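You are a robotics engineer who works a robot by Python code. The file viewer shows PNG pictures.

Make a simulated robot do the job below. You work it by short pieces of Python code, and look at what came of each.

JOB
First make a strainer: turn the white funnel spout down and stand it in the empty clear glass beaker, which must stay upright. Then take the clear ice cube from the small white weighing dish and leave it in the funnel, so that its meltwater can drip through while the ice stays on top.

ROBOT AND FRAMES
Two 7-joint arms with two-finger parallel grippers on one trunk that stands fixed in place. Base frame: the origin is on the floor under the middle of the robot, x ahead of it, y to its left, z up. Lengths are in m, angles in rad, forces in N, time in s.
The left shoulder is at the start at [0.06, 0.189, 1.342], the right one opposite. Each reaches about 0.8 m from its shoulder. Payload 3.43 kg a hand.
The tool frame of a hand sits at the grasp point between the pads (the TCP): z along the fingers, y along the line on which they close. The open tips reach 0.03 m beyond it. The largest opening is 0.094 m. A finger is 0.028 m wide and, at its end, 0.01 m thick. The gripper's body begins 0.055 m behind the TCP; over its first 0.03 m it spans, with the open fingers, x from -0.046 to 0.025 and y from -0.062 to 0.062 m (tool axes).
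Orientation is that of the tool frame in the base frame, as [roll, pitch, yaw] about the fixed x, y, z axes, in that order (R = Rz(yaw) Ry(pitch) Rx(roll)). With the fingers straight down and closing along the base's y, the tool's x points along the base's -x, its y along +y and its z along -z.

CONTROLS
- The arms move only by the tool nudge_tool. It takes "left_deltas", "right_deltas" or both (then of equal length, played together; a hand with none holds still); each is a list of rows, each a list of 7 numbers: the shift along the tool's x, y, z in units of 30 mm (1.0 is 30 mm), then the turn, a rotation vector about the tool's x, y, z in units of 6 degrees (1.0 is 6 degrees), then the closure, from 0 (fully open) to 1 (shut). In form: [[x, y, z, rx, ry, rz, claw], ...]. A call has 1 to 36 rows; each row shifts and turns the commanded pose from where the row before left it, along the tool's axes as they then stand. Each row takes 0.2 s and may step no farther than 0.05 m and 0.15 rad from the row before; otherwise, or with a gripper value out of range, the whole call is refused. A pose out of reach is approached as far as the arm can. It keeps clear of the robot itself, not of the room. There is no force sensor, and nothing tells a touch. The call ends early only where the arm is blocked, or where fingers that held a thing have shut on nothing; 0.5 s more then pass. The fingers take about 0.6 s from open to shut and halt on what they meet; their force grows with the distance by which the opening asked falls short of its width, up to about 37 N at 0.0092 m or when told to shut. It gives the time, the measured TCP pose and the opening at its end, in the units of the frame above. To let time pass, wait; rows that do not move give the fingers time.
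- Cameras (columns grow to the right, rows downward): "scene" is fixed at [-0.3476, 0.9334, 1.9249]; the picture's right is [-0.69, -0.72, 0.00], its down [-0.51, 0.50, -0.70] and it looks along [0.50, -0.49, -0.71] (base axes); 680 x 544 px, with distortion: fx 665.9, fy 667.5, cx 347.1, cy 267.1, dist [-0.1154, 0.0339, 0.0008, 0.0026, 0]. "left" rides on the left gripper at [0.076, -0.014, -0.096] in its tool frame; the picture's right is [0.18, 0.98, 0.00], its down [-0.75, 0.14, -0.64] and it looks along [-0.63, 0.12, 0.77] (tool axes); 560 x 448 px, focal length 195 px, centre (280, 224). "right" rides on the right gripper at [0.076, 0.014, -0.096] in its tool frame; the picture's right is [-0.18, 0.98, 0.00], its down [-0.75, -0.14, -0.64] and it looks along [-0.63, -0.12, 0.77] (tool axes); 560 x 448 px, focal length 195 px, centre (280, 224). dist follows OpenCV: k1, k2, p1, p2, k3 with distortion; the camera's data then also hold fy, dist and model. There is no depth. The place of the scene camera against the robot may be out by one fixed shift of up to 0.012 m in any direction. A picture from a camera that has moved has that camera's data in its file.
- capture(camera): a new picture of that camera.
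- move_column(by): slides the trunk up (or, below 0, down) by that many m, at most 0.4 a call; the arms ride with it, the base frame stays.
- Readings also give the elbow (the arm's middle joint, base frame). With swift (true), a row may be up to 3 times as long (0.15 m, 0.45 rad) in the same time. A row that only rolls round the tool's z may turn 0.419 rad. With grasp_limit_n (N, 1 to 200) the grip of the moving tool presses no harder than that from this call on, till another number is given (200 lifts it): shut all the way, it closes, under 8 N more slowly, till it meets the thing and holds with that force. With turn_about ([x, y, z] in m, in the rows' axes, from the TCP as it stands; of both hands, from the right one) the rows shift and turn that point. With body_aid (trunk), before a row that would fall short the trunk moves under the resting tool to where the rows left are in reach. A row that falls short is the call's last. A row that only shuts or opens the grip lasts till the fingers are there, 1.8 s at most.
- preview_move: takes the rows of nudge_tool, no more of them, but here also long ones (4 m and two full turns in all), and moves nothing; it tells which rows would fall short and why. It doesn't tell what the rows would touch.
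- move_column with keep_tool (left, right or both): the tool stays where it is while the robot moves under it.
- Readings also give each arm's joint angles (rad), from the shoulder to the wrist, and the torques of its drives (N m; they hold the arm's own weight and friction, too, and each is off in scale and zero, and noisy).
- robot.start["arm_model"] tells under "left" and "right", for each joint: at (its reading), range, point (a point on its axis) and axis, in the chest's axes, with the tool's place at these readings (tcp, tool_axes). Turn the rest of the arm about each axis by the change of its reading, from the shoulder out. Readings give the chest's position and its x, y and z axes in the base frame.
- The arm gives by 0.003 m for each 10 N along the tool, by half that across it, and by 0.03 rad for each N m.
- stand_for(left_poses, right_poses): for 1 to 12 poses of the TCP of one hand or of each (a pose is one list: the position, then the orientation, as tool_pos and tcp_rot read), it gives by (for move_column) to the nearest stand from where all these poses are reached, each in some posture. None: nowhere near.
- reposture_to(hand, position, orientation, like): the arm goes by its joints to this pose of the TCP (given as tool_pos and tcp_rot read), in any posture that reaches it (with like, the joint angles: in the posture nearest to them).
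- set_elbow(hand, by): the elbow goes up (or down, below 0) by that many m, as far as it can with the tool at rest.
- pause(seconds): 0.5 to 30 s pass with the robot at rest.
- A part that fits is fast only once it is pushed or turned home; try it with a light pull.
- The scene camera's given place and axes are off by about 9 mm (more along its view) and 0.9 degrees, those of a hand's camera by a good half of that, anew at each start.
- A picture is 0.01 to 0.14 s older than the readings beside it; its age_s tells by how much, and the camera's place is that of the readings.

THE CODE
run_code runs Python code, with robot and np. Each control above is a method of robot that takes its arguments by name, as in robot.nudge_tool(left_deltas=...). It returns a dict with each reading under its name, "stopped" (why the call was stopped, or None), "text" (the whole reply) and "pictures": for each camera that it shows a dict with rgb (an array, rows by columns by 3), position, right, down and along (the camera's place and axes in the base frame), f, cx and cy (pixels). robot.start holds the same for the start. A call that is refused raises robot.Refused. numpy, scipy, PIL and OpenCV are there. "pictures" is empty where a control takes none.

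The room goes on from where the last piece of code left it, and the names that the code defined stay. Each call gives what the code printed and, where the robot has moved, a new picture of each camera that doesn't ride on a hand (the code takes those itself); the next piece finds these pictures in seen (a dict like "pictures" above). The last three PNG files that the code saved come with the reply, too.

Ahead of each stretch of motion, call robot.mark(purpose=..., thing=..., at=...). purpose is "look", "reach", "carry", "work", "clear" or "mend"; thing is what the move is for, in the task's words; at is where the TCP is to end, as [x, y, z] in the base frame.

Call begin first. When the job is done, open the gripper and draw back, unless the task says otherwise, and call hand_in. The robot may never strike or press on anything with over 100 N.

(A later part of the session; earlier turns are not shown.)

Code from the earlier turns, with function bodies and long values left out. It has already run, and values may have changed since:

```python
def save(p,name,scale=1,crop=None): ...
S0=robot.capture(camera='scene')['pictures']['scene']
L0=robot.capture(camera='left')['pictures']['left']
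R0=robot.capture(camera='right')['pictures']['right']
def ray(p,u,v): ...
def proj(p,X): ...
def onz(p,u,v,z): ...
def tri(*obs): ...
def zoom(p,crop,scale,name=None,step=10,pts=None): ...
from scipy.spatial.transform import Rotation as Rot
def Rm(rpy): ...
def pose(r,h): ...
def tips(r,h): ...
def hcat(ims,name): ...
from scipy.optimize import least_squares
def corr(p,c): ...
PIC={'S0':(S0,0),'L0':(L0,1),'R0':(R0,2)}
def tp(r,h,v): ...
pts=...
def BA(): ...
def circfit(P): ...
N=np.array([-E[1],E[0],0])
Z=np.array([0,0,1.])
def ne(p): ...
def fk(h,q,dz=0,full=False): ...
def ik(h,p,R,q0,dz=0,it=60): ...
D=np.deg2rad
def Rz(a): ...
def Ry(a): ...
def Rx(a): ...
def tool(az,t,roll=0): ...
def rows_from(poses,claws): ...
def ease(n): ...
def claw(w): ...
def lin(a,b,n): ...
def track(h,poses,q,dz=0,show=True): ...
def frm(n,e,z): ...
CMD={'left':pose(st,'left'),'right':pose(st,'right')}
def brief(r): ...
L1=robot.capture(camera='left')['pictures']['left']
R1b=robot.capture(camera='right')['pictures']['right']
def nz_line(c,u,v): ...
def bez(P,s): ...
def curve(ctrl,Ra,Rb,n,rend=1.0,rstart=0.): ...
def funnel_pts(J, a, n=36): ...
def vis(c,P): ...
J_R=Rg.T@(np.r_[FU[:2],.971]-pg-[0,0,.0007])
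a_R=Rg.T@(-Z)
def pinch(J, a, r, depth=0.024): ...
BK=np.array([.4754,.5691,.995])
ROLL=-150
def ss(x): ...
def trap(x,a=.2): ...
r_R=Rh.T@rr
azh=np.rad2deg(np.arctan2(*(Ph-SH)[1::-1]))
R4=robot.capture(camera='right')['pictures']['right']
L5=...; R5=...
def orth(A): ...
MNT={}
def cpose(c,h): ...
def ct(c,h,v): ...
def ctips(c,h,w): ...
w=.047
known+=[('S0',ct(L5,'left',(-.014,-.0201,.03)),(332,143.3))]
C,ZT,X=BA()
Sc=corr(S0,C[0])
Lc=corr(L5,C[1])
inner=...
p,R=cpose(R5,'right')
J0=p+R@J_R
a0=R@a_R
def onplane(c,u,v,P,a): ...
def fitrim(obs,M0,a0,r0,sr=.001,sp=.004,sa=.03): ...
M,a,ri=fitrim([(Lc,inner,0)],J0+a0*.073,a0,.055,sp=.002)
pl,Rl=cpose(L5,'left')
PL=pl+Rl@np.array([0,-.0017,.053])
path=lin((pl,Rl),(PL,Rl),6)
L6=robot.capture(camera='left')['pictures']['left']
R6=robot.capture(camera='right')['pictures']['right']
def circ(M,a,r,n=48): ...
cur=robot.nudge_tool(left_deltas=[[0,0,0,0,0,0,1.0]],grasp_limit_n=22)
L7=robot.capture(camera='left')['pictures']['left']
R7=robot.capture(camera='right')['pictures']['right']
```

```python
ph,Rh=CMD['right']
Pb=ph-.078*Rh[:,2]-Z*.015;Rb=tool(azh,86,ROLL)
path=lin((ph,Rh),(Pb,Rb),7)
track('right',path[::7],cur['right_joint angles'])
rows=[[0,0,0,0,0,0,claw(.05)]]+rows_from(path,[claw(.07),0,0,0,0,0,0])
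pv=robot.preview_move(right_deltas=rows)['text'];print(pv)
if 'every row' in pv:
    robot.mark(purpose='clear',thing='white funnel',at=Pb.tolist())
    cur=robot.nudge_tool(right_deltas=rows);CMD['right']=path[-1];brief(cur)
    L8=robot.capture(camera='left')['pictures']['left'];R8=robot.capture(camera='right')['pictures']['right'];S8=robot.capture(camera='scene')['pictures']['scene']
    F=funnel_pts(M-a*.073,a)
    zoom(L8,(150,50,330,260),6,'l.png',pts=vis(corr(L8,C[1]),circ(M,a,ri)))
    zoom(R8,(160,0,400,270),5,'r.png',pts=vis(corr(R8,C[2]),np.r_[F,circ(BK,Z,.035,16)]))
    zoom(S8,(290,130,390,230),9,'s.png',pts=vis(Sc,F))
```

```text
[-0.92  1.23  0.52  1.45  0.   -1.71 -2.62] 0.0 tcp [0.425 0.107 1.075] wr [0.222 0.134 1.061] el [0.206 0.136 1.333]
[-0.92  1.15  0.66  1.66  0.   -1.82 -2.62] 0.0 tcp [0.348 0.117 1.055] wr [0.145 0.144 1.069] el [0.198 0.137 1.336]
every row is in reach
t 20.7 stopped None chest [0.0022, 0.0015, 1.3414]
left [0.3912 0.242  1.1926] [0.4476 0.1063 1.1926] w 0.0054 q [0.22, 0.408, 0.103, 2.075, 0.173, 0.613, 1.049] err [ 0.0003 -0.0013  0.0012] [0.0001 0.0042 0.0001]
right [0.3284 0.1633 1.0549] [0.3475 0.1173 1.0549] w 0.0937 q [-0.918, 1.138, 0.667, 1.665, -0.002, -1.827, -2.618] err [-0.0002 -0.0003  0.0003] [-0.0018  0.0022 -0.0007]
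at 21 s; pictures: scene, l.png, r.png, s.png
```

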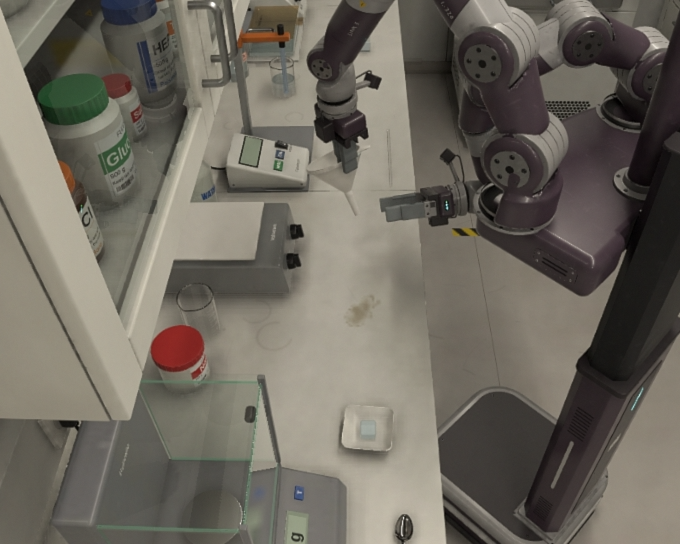

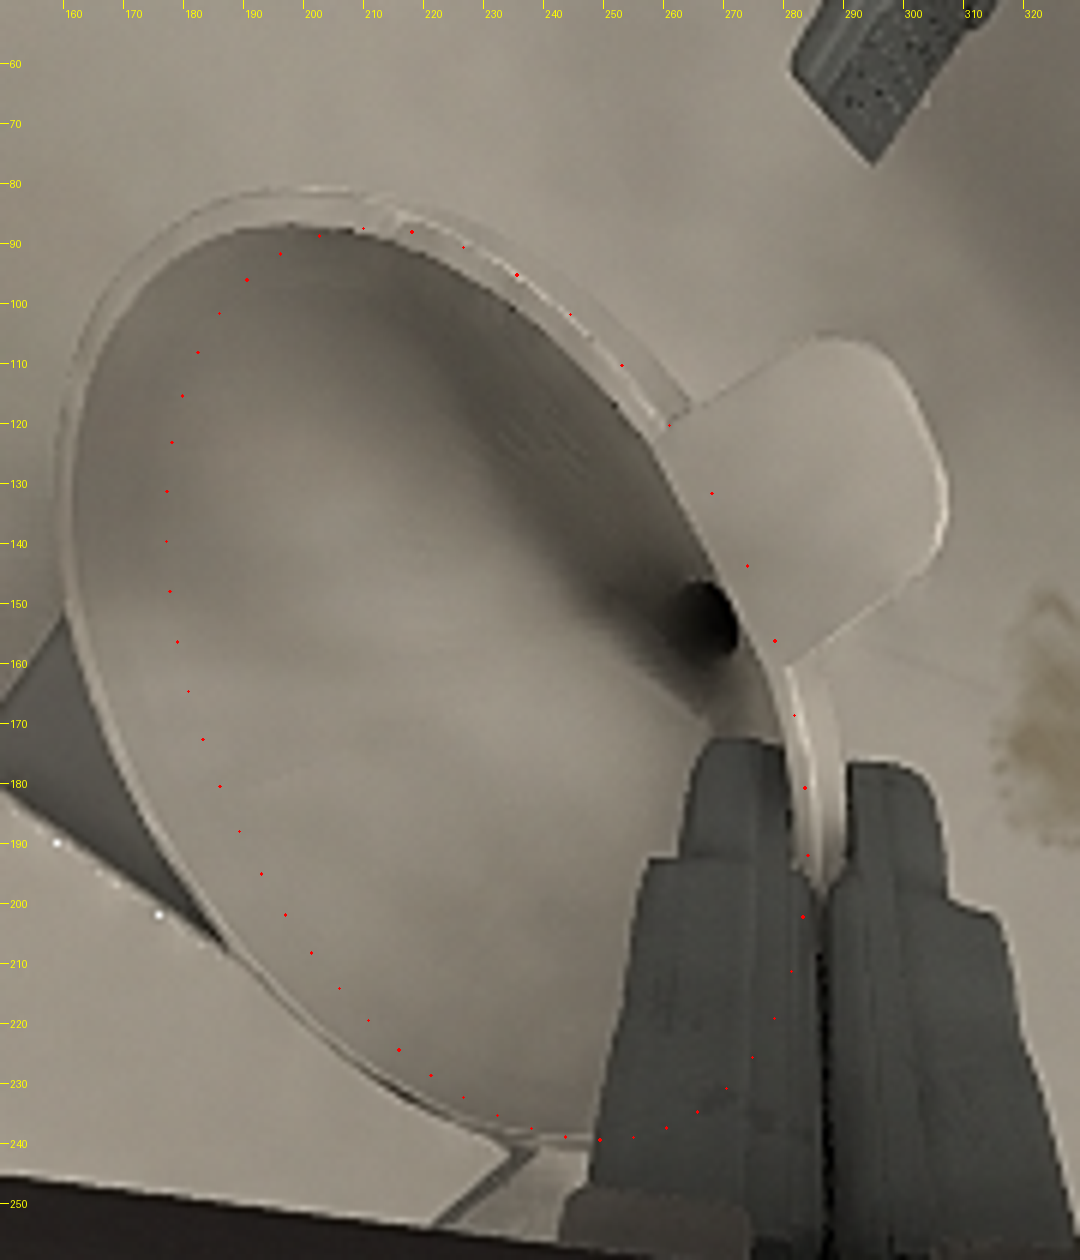

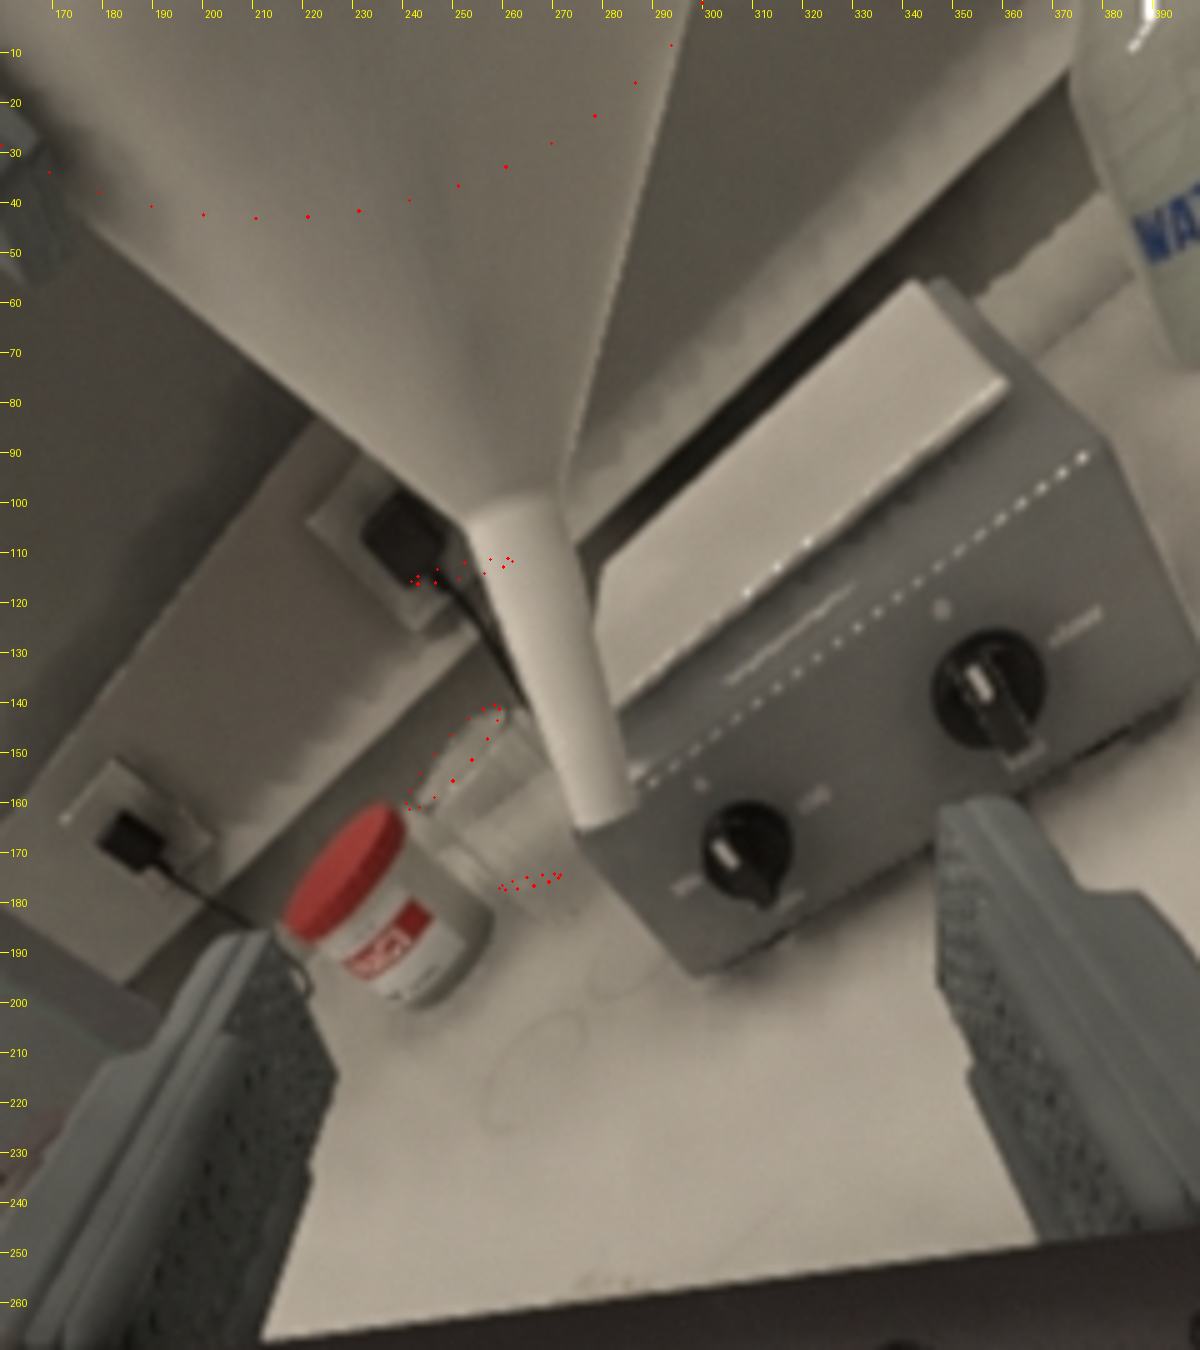

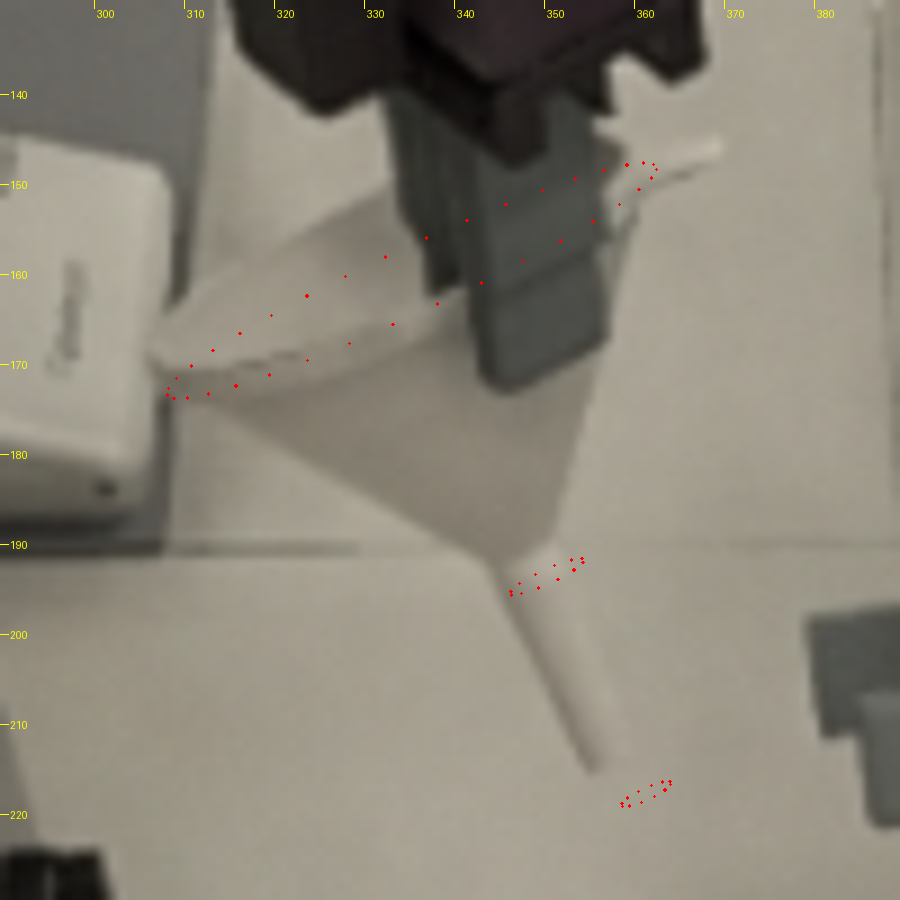

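```python
Lc=corr(L8,C[1]);Rc=corr(R8,C[2])
tipX,e1=tri((Sc,357.3,213.6),(Rc,281.2,162.5));jX,e2=tri((Sc,347.3,191),(Rc,262.5,102.5));print(tipX,e1,jX,e2,np.linalg.norm(jX-tipX))
a1=(jX-tipX)/np.linalg.norm(jX-tipX)
inner8=[(198,87),(185,89),(173,96.5),(165,109),(161.3,128),(163,152),(169,174),(178,193),(190,209),(205,224),(220,234),(237,238.5),(280,171),(272,148),(258.5,123),(245,109),(230,97.5),(215,89.7)]
M,a,ri=fitrim([(Lc,inner8,0)],jX+a1*.073,a1,.0544,sp=.003,sr=.0004)
print(a1,a,M-a*.073-jX,M-a*.126-tipX)
a2=(M-tipX);print(np.linalg.norm(a2));a2/=np.linalg.norm(a2);print(a2)
pl,Rl=cpose(L8,'left');print(pl-CMD['left'][0])
a=(a+a2)/2;a/=np.linalg.norm(a)
J_L=Rl.T@((jX+M-a*.073)/2-pl);a_L=Rl.T@a;print(J_L,a_L)
bkR=[(241.5,161),(245,161.5),(251,157),(257,150),(261.5,143),(258,140.8),(250,146.5),(244,154)]
bk2=[(176.3,299),(178,293),(183,287.5),(191,283.7),(198,282.8),(206,284.7),(211,290),(212.5,296),(209.5,302.5),(203,307.3),(195,310)]
Mb,ab,rb=fitrim([(Sc,bk2,0),(Rc,bkR,0)],BK,Z,.035,sp=.02,sa=1e-4,sr=.003);print(Mb,rb)
hcat([zoom(R8,(225,125,295,195),8,pts=vis(Rc,np.r_[circ(Mb,Z,rb,12),circ(np.r_[Mb[:2],.9],Z,rb,12)])),zoom(R4,(320,85,390,165),8,pts=vis(corr(R4,C[2]),np.r_[circ(Mb,Z,rb,12),circ(np.r_[Mb[:2],.9],Z,rb,12)])),zoom(S8,(165,275,230,350),8,pts=vis(Sc,np.r_[circ(Mb,Z,rb,12),circ(np.r_[Mb[:2],.9],Z,rb,12)]))],'a.png')
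```

```text
[0.3787 0.2279 1.0479] [0.0007, 0.0007] [0.4038 0.2298 1.0926] [0.0007, 0.0007] 0.051276682690966545
fit [-0.0004 -0.0008  0.0011 -0.0071 -0.0146  0.0042  0.0545] rms 0.6047406818400056
[0.4889 0.0366 0.8716] [0.4819 0.0219 0.8759] [0.0001 0.0002 0.0007] [-0.0004  0.001  -0.001 ]
0.12497374006308828
[0.4828 0.0298 0.8752]
[ 0.0003 -0.0007  0.0018]
[-0.0008 -0.0155  0.1006] [-0.     -0.4628 -0.8865]
fit [ 0.0009 -0.0014 -0.0025 -0.     -0.     -0.      0.0351] rms 0.6482938977192375
[0.4763 0.5677 0.9925] 0.03514820099954521
at 21 s; pictures: a.png
```

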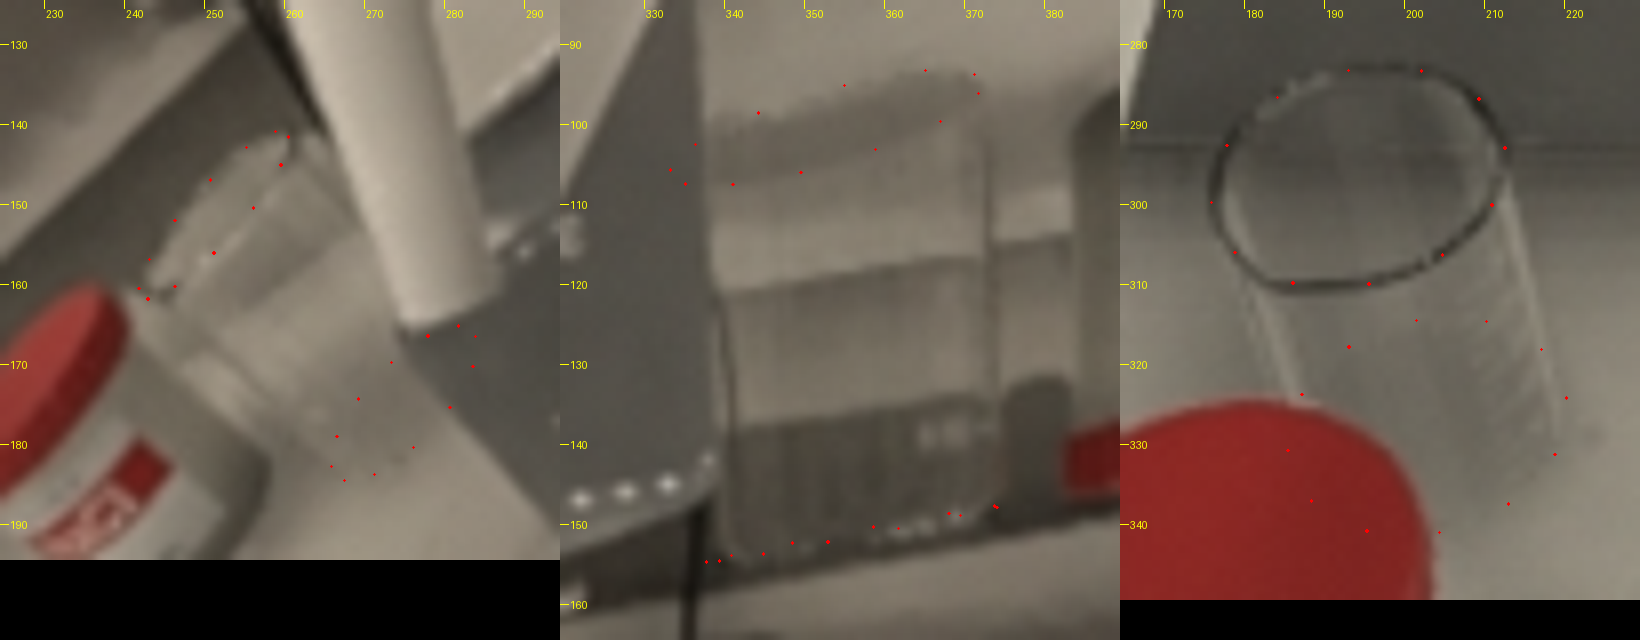

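```python
BK=np.array([.4752,.5687,.9935])
def hold(Jw,azd,tilt=0):
    d=np.array([np.cos(D(azd)),np.sin(D(azd)),0])
    dl=np.array([0,0,1.])-a_L*a_L[2];dl/=np.linalg.norm(dl)
    R=np.stack([d,np.cross(Z,d),Z],1)@np.stack([dl,np.cross(a_L,dl),a_L],1).T
    R=Rot.from_rotvec(-np.cross(Z,d)*D(tilt)).as_matrix()@R
    return Jw-R@J_L,R
def cabclear(h,poses,q,dz=0):
    out=[]
    for p,R in poses:
        q,e=ik(h,p,R,q,dz);P=fk(h,q,dz,True)[2]
        S=np.r_[np.linspace(P[4],P[5],20),np.linspace(P[5],p,10)]
        out.append(np.hypot(np.maximum(.615-S@N,0),np.maximum(1.44-S[:,2],0)).min())
    return np.round(out,3)
for azd in(0,15,25):
    B=hold(BK+Z*.07,azd);print(azd,cabclear('left',lin(CMD['left'],B,6),cur['left_joint angles']))
    track('left',[B,hold(BK-Z*.035,azd)],track('left',lin(CMD['left'],B,10),cur['left_joint angles'],show=False))
hcat([zoom(S0,(295,0,430,135),5),zoom(S8,(295,0,430,135),5)],'a.png')
P=fk('left',cur['left_joint angles'],-.0016,True)[2];print(proj(Sc,P),(P-Sc['position'])@Sc['along'])
```

```text
0 [0.154 0.14  0.118 0.094 0.075 0.064 0.059]
[ 0.97  0.8   0.15  1.51  0.83  0.54 -0.1 ] 0.0 tcp [ 0.695 -0.107  1.146] wr [ 0.628 -0.174  1.327] el [ 0.436 -0.139  1.517]
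[ 0.97  1.02  0.25  1.37  1.08  0.45 -0.38] 0.0 tcp [ 0.695 -0.107  1.041] wr [ 0.628 -0.174  1.222] el [ 0.469 -0.145  1.441]
15 [0.154 0.142 0.123 0.104 0.087 0.077 0.073]
[0.91 0.68 0.26 1.6  0.96 0.35 0.05] 0.0 tcp [ 0.686 -0.094  1.146] wr [ 0.604 -0.142  1.327] el [ 0.424 -0.12   1.531]
[ 0.91  0.84  0.52  1.33  1.37  0.29 -0.38] 0.0 tcp [ 0.686 -0.094  1.041] wr [ 0.604 -0.142  1.222] el [ 0.455 -0.124  1.45 ]
25 [0.154 0.143 0.126 0.109 0.094 0.084 0.08 ]
[0.85 0.61 0.35 1.61 0.99 0.23 0.22] 0.0 tcp [ 0.681 -0.085  1.146] wr [ 0.592 -0.117  1.327] el [ 0.417 -0.106  1.536]
[ 0.85  0.68  0.79  1.19  1.41  0.19 -0.21] 0.0001 tcp [ 0.681 -0.085  1.041] wr [ 0.592 -0.117  1.222] el [ 0.438 -0.107  1.447]
[[515.047  201.0129]
 [525.2143 148.7819]
 [498.6364  46.9384]
 [434.1328 -57.4813]
 [384.4579 -27.4089]
 [331.7471  56.1291]
 [337.2492  92.2668]] [1.0449 0.9738 0.8953 0.8519 0.9211 1.0708 1.1228]
at 21 s; pictures: a.png
```

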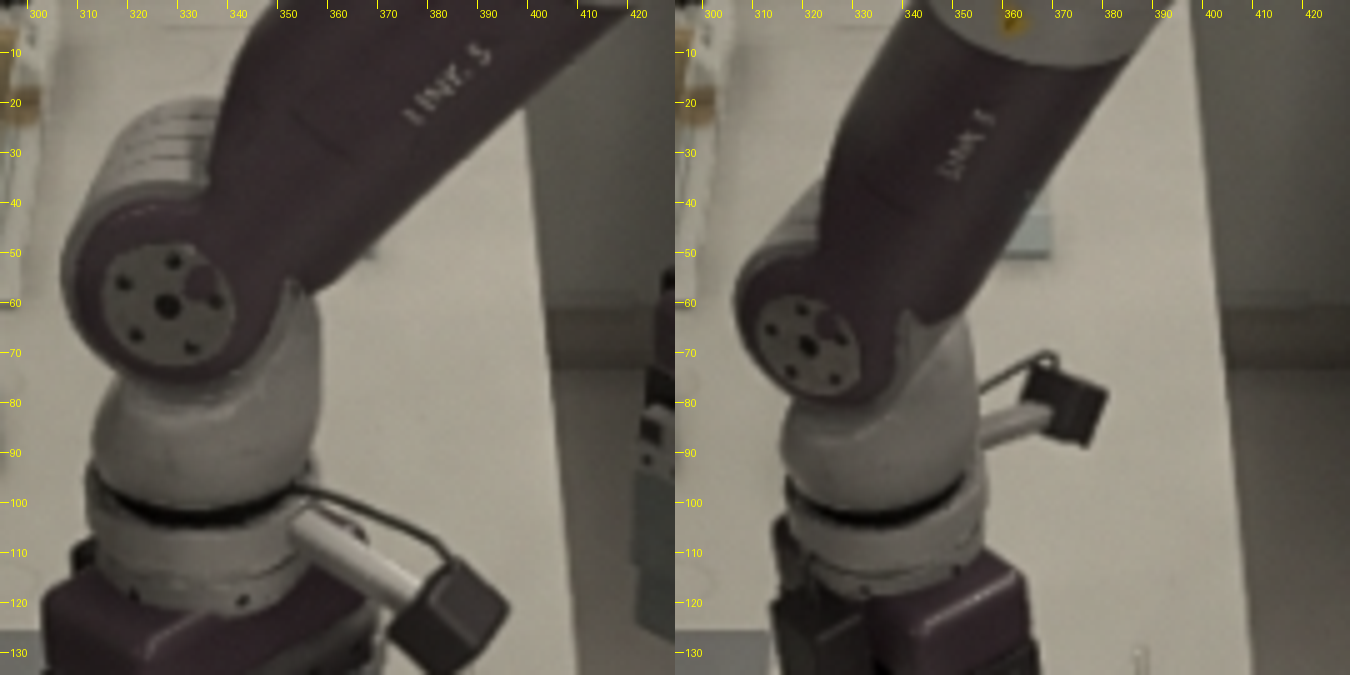

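```python
AZD=5
def hold_tip(tip,azd,tilt):
    _,R=hold(tip,azd,tilt);return hold(tip+R@a_L*.052,azd,tilt)
B=hold_tip(BK+Z*.022,AZD,12)
path=lin(CMD['left'],B,16)
cc=cabclear('left',path,cur['left_joint angles']);print(cc)
q=track('left',path[::4],cur['left_joint angles'])
print([ne(p+R@(J_L-a_L*.052)).round(3).tolist() for p,R in path[::2]])
rows=rows_from(path,[1]*16)
pv=robot.preview_move(left_deltas=rows)['text'];print(pv)
if 'every row' in pv and cc.min()>.08:
    robot.mark(purpose='carry',thing='white funnel',at=hold(BK-Z*.035,AZD)[0].tolist())
    cur=robot.nudge_tool(left_deltas=rows);CMD['left']=path[-1];brief(cur)
    def snap():return [robot.capture(camera=c)['pictures'][c] for c in('scene','left','right')]
    S9,L9,R9=snap()
    pl,Rl=cpose(L9,'left');print(pl-CMD['left'][0]);F=np.r_[funnel_pts(pl+Rl@J_L,Rl@a_L),circ(BK,Z,.035,16)]
    zoom(L9,(120,40,400,270),4,'l.png',pts=vis(corr(L9,C[1]),F))
    zoom(R9,(160,60,320,220),6,'r.png',pts=vis(corr(R9,C[2]),F))
    zoom(S9,(120,190,280,360),6,'s.png',pts=vis(Sc,F))
```

```text
[0.154 0.151 0.148 0.144 0.14  0.136 0.131 0.127 0.123 0.12  0.117 0.115
 0.113 0.112 0.111 0.111 0.11 ]
[0.22 0.42 0.11 2.07 0.18 0.6  1.04] 0.0 tcp [0.448 0.105 1.191] wr [0.468 0.093 1.395] el [0.324 0.002 1.608]
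[0.4  0.41 0.15 2.09 0.29 0.45 0.79] 0.0 tcp [0.489 0.064 1.181] wr [0.487 0.035 1.384] el [ 0.34  -0.024  1.606]
[0.7  0.41 0.32 1.96 0.87 0.33 0.02] 0.0 tcp [ 0.56  -0.007  1.163] wr [ 0.519 -0.062  1.356] el [ 0.371 -0.075  1.584]
[ 0.95  0.46  0.56  1.64  1.31  0.46 -0.54] 0.0 tcp [ 0.631 -0.079  1.145] wr [ 0.551 -0.154  1.318] el [ 0.396 -0.128  1.541]
[ 1.07  0.57  0.6   1.45  1.42  0.56 -0.68] 0.0 tcp [ 0.671 -0.12   1.134] wr [ 0.571 -0.204  1.292] el [ 0.412 -0.158  1.508]
[[0.43, 0.106, 1.046], [0.451, 0.095, 1.041], [0.486, 0.077, 1.035], [0.532, 0.053, 1.028], [0.584, 0.025, 1.022], [0.636, -0.004, 1.018], [0.682, -0.031, 1.016], [0.717, -0.052, 1.015], [0.738, -0.065, 1.016]]
every row is in reach
t 24.4 stopped None chest [0.0022, 0.0031, 1.3423]
left [0.3899 0.5597 1.1345] [ 0.6717 -0.1189  1.1345] w 0.0053 q [1.065, 0.564, 0.572, 1.482, 1.419, 0.562, -0.682] err [ 0.0011 -0.0006  0.0005] [-0.0014  0.0049 -0.0065]
right [0.3286 0.1637 1.0548] [0.3479 0.1172 1.0548] w 0.0937 q [-0.915, 1.14, 0.668, 1.663, -0.005, -1.831, -2.618] err [-0.      0.0001  0.0002] [-0.0009  0.0017  0.001 ]
[-0.0008  0.      0.0006]
at 24 s; pictures: scene, l.png, r.png, s.png
```

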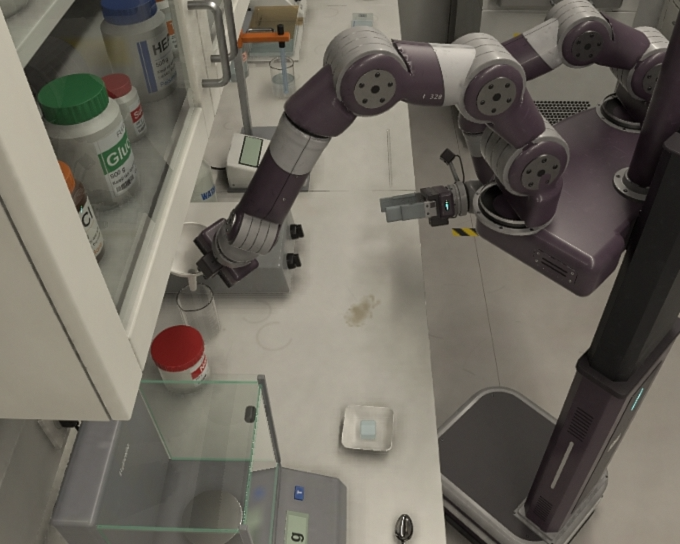

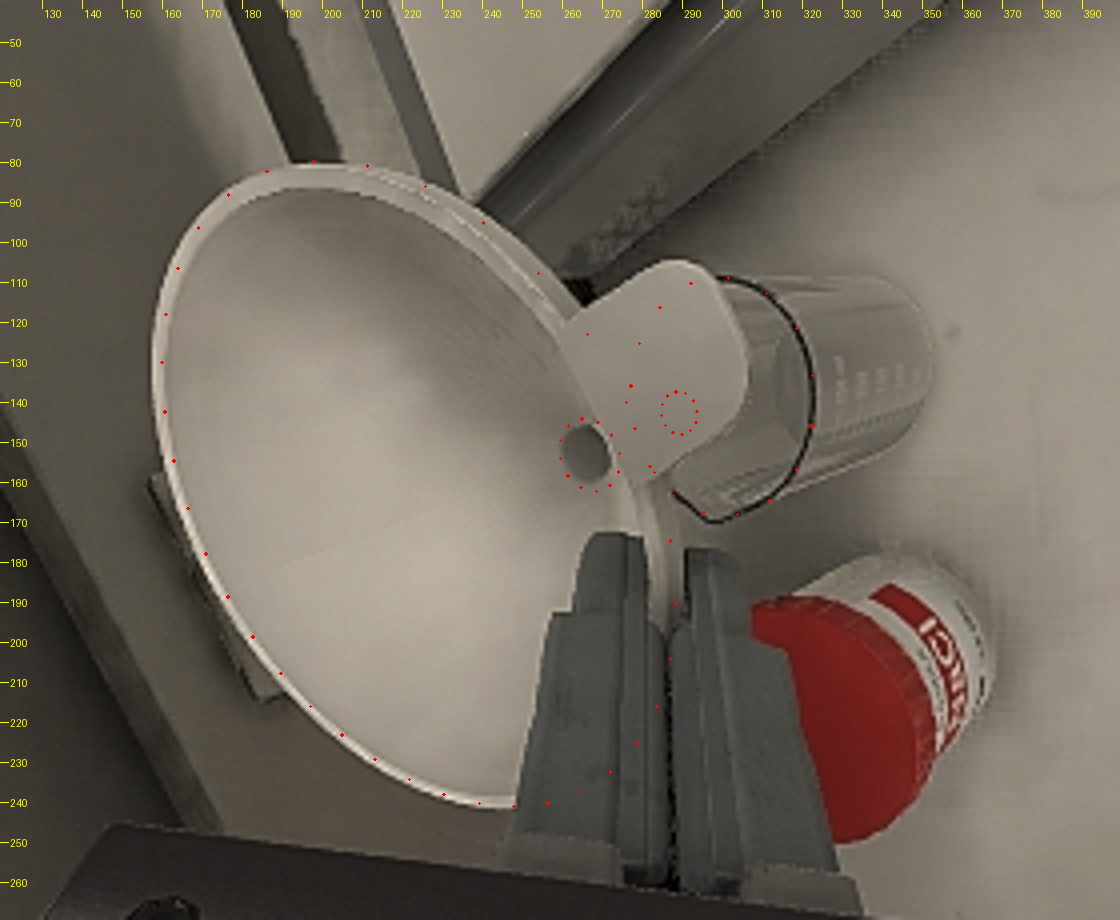

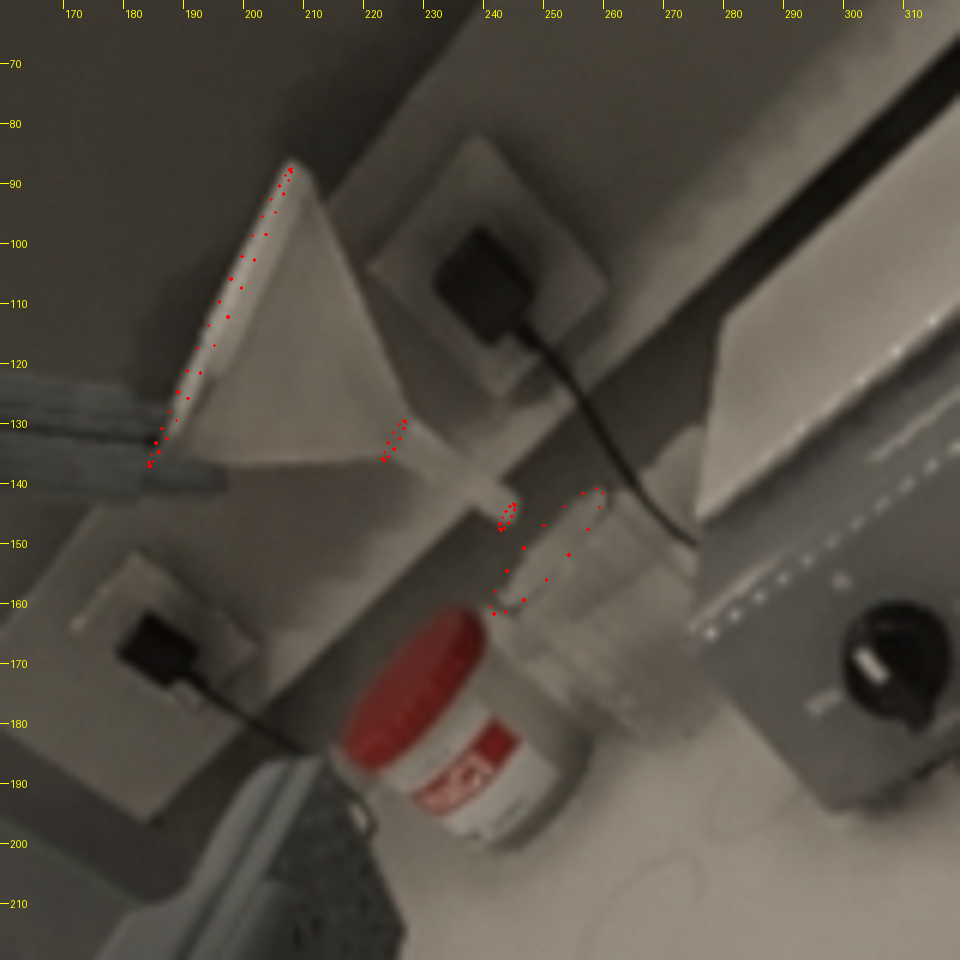

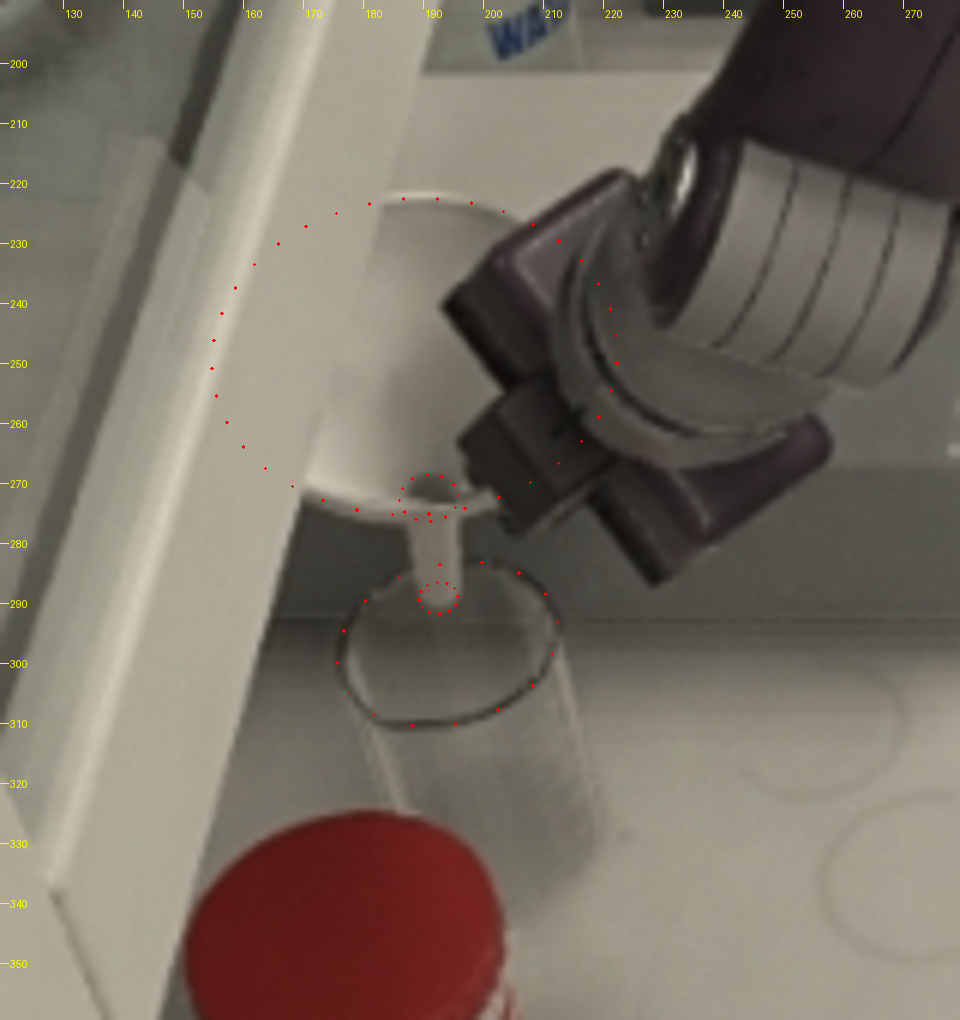

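```python
c=corr(R1b,C[2]);Jn=X['juncN']
def sil(c,uv,Jn):
    o,d=ray(c,*uv);t=np.linspace(.1,.3,4001);P=o+np.outer(t,d)
    rr=np.hypot(*(P-Jn)[:,:2].T);h=Jn[2]-P[:,2]
    i=np.argmin(rr-.68*h);return round(h[i],4),round(rr[i],4)
for uv in[(356.5,112),(340,97),(325,82),(300,53),(287,39),(381.7,105),(392,88),(403,70),(420,40),(440,6)]:print(uv,sil(c,uv,Jn))
bkL=[(299,108.7),(306,110),(313,114.5),(319,123),(322.5,135),(322.3,146),(319,156),(312,164),(305,167.7)]
Mb,ab,rb=fitrim([(Sc,bk2,0),(corr(R8,C[2]),bkR,0),(corr(L9,C[1]),bkL,0)],BK,Z,.035,sp=.02,sa=1e-4,sr=.003);print(Mb,rb)
```

```text
(356.5, 112) (np.float64(0.0009), np.float64(0.0092))
(340, 97) (np.float64(0.0149), np.float64(0.0206))
(325, 82) (np.float64(0.0289), np.float64(0.0311))
(300, 53) (np.float64(0.0555), np.float64(0.0487))
(287, 39) (np.float64(0.0687), np.float64(0.058))
(381.7, 105) (np.float64(0.0009), np.float64(0.0086))
(392, 88) (np.float64(0.0101), np.float64(0.0155))
(403, 70) (np.float64(0.0192), np.float64(0.0225))
(420, 40) (np.float64(0.0332), np.float64(0.0322))
(440, 6) (np.float64(0.0471), np.float64(0.0424))
fit [ 0.0007 -0.0001 -0.0007 -0.     -0.     -0.      0.035 ] rms 0.6398337920864232
[0.4759 0.5686 0.9928] 0.03502761825404099
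at 24 s; pictures: none, as the robot has not moved
```

```python
BK=np.array([.4758,.5686,.993])
n=13;path=[CMD['left']]
tip0=np.array([.4752,.5687,.9935])+Z*.022;tip1=BK+Z*(-.0325-.052)+[.0004,0,0]
for u in np.linspace(0,1,n+1)[1:]:
    s=0.12*u+0.88*(1-np.cos(np.pi*u**.85))/2
    path.append(hold_tip(tip0+(tip1-tip0)*s,AZD,12*(1-min(1,s/.85))))
cc=cabclear('left',path,cur['left_joint angles']);print(cc)
rows=rows_from(path,[1]*n)
pv=robot.preview_move(left_deltas=rows)['text'];print(pv)
if 'every row' in pv and cc.min()>.08:
    robot.mark(purpose='carry',thing='white funnel',at=path[-1][0].tolist())
    cur=robot.nudge_tool(left_deltas=rows);CMD['left']=path[-1];brief(cur)
    S10,L10,R10=snap()
    pl,Rl=cpose(L10,'left');print(pl-CMD['left'][0],pl+Rl@J_L,Rl@a_L);F=np.r_[funnel_pts(pl+Rl@J_L,Rl@a_L),circ(BK,Z,.035,16)]
    zoom(L10,(120,40,400,270),4,'l.png',pts=vis(corr(L10,C[1]),F))
    zoom(R10,(190,90,310,210),8,'r.png',pts=vis(corr(R10,C[2]),F))
    zoom(S10,(130,220,270,360),6,'s.png',pts=vis(Sc,F))
```

```text
[0.11  0.109 0.108 0.106 0.104 0.101 0.099 0.097 0.095 0.094 0.095 0.096
 0.098 0.098]
every row is in reach
t 27.5 stopped None chest [0.0022, 0.0029, 1.3423]
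left [0.4175 0.5625 1.0438] [ 0.6931 -0.1013  1.0438] w 0.0053 q [0.948, 0.902, 0.405, 1.332, 1.138, 0.4, -0.34] err [ 0.0013 -0.      0.0013] [-0.0041  0.0012 -0.0035]
right [0.3285 0.1635 1.0548] [0.3477 0.1173 1.0548] w 0.0937 q [-0.916, 1.14, 0.668, 1.663, -0.003, -1.831, -2.618] err [-0.0001 -0.0001  0.0002] [-0.0009  0.0017  0.001 ]
[ 0.0012 -0.0009  0.0009] [0.4775 0.5673 0.9615] [-0.0009  0.0036  1.    ]
at 28 s; pictures: scene, l.png, r.png, s.png
```

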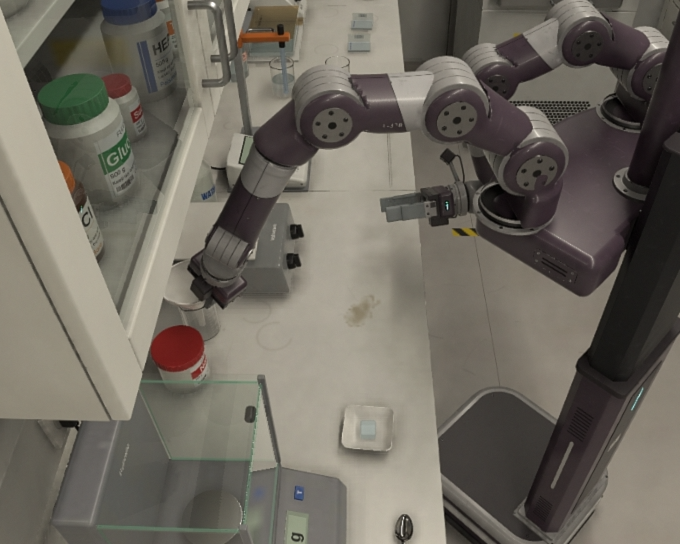

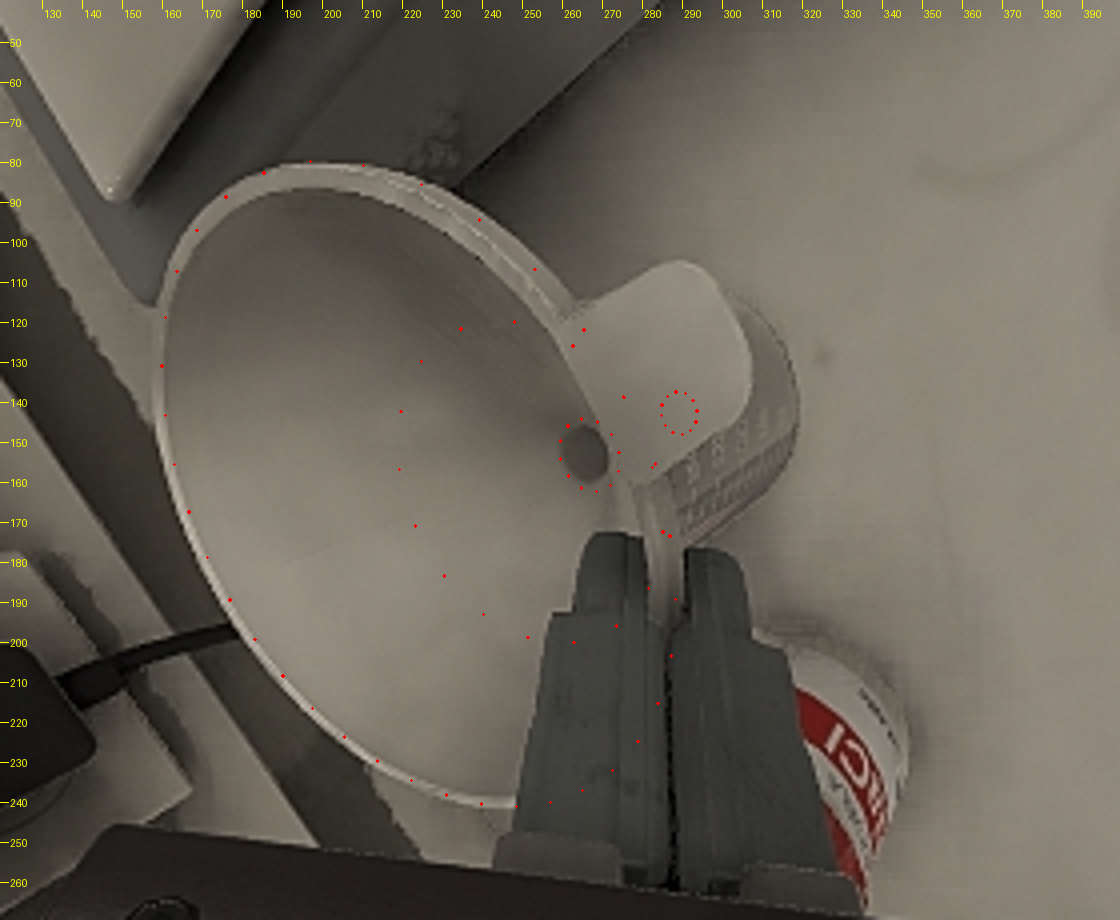

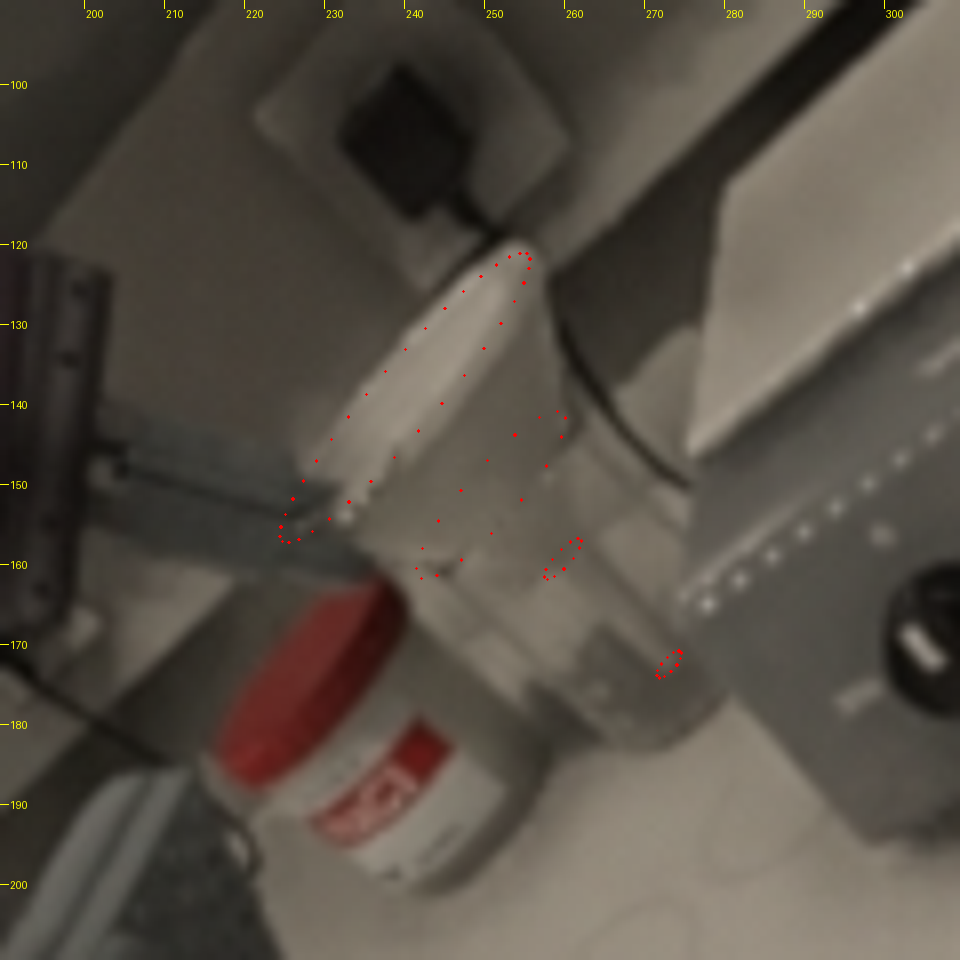

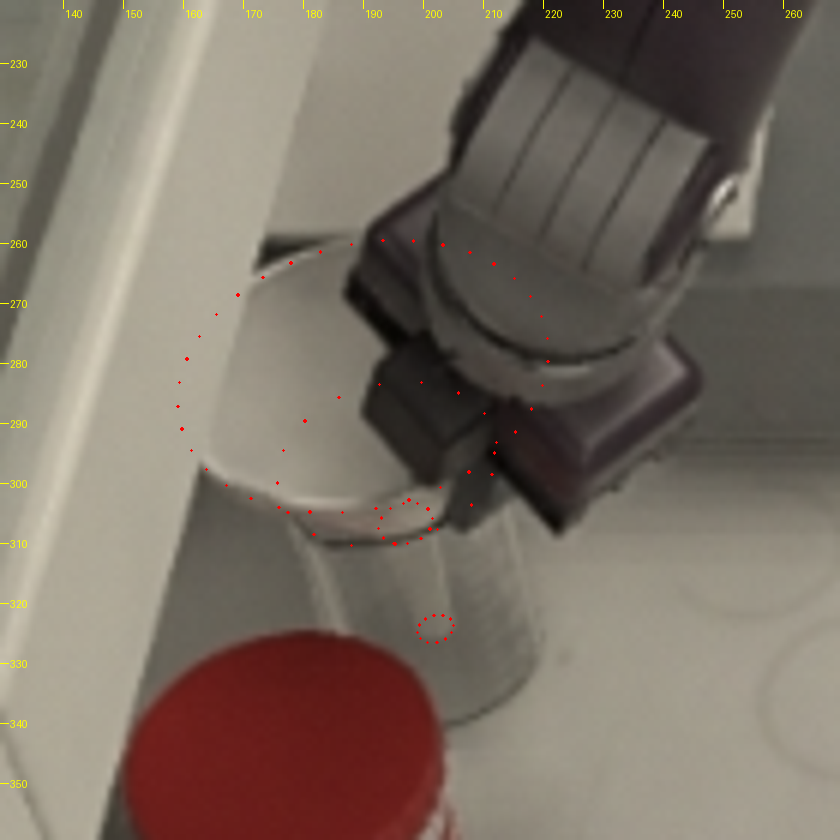

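```python
pl,Rl=CMD['left'];Pup=pl-.05*Rl[:,2]
robot.mark(purpose='clear',thing='white funnel',at=Pup.tolist())
cur=robot.nudge_tool(left_deltas=[[0,0,0,0,0,0,claw(.024)]]);brief(cur)
S11,L11,R11=snap()
F=np.r_[funnel_pts(BK-Z*.034,Z),circ(BK,Z,.035,16)]
zoom(L11,(120,40,400,270),4,'l.png',pts=vis(corr(L11,C[1]),F))
hcat([zoom(R11,(190,90,310,210),6,pts=vis(corr(R11,C[2]),F)),zoom(S11,(140,240,260,360),6,pts=vis(Sc,F))],'a.png')
```

```text
t 28.1 stopped None chest [0.0025, 0.003, 1.3423]
left [0.4173 0.5625 1.0437] [ 0.693  -0.1015  1.0437] w 0.0247 q [0.946, 0.901, 0.408, 1.333, 1.143, 0.398, -0.342] err [ 0.0011 -0.      0.0012] [-0.0041  0.0012 -0.0035]
right [0.3287 0.1636 1.0548] [0.3479 0.1173 1.0548] w 0.0937 q [-0.916, 1.14, 0.668, 1.663, -0.003, -1.831, -2.618] err [ 0.0001 -0.      0.0002] [-0.0009  0.0017  0.001 ]
at 28 s; pictures: scene, l.png, a.png
```

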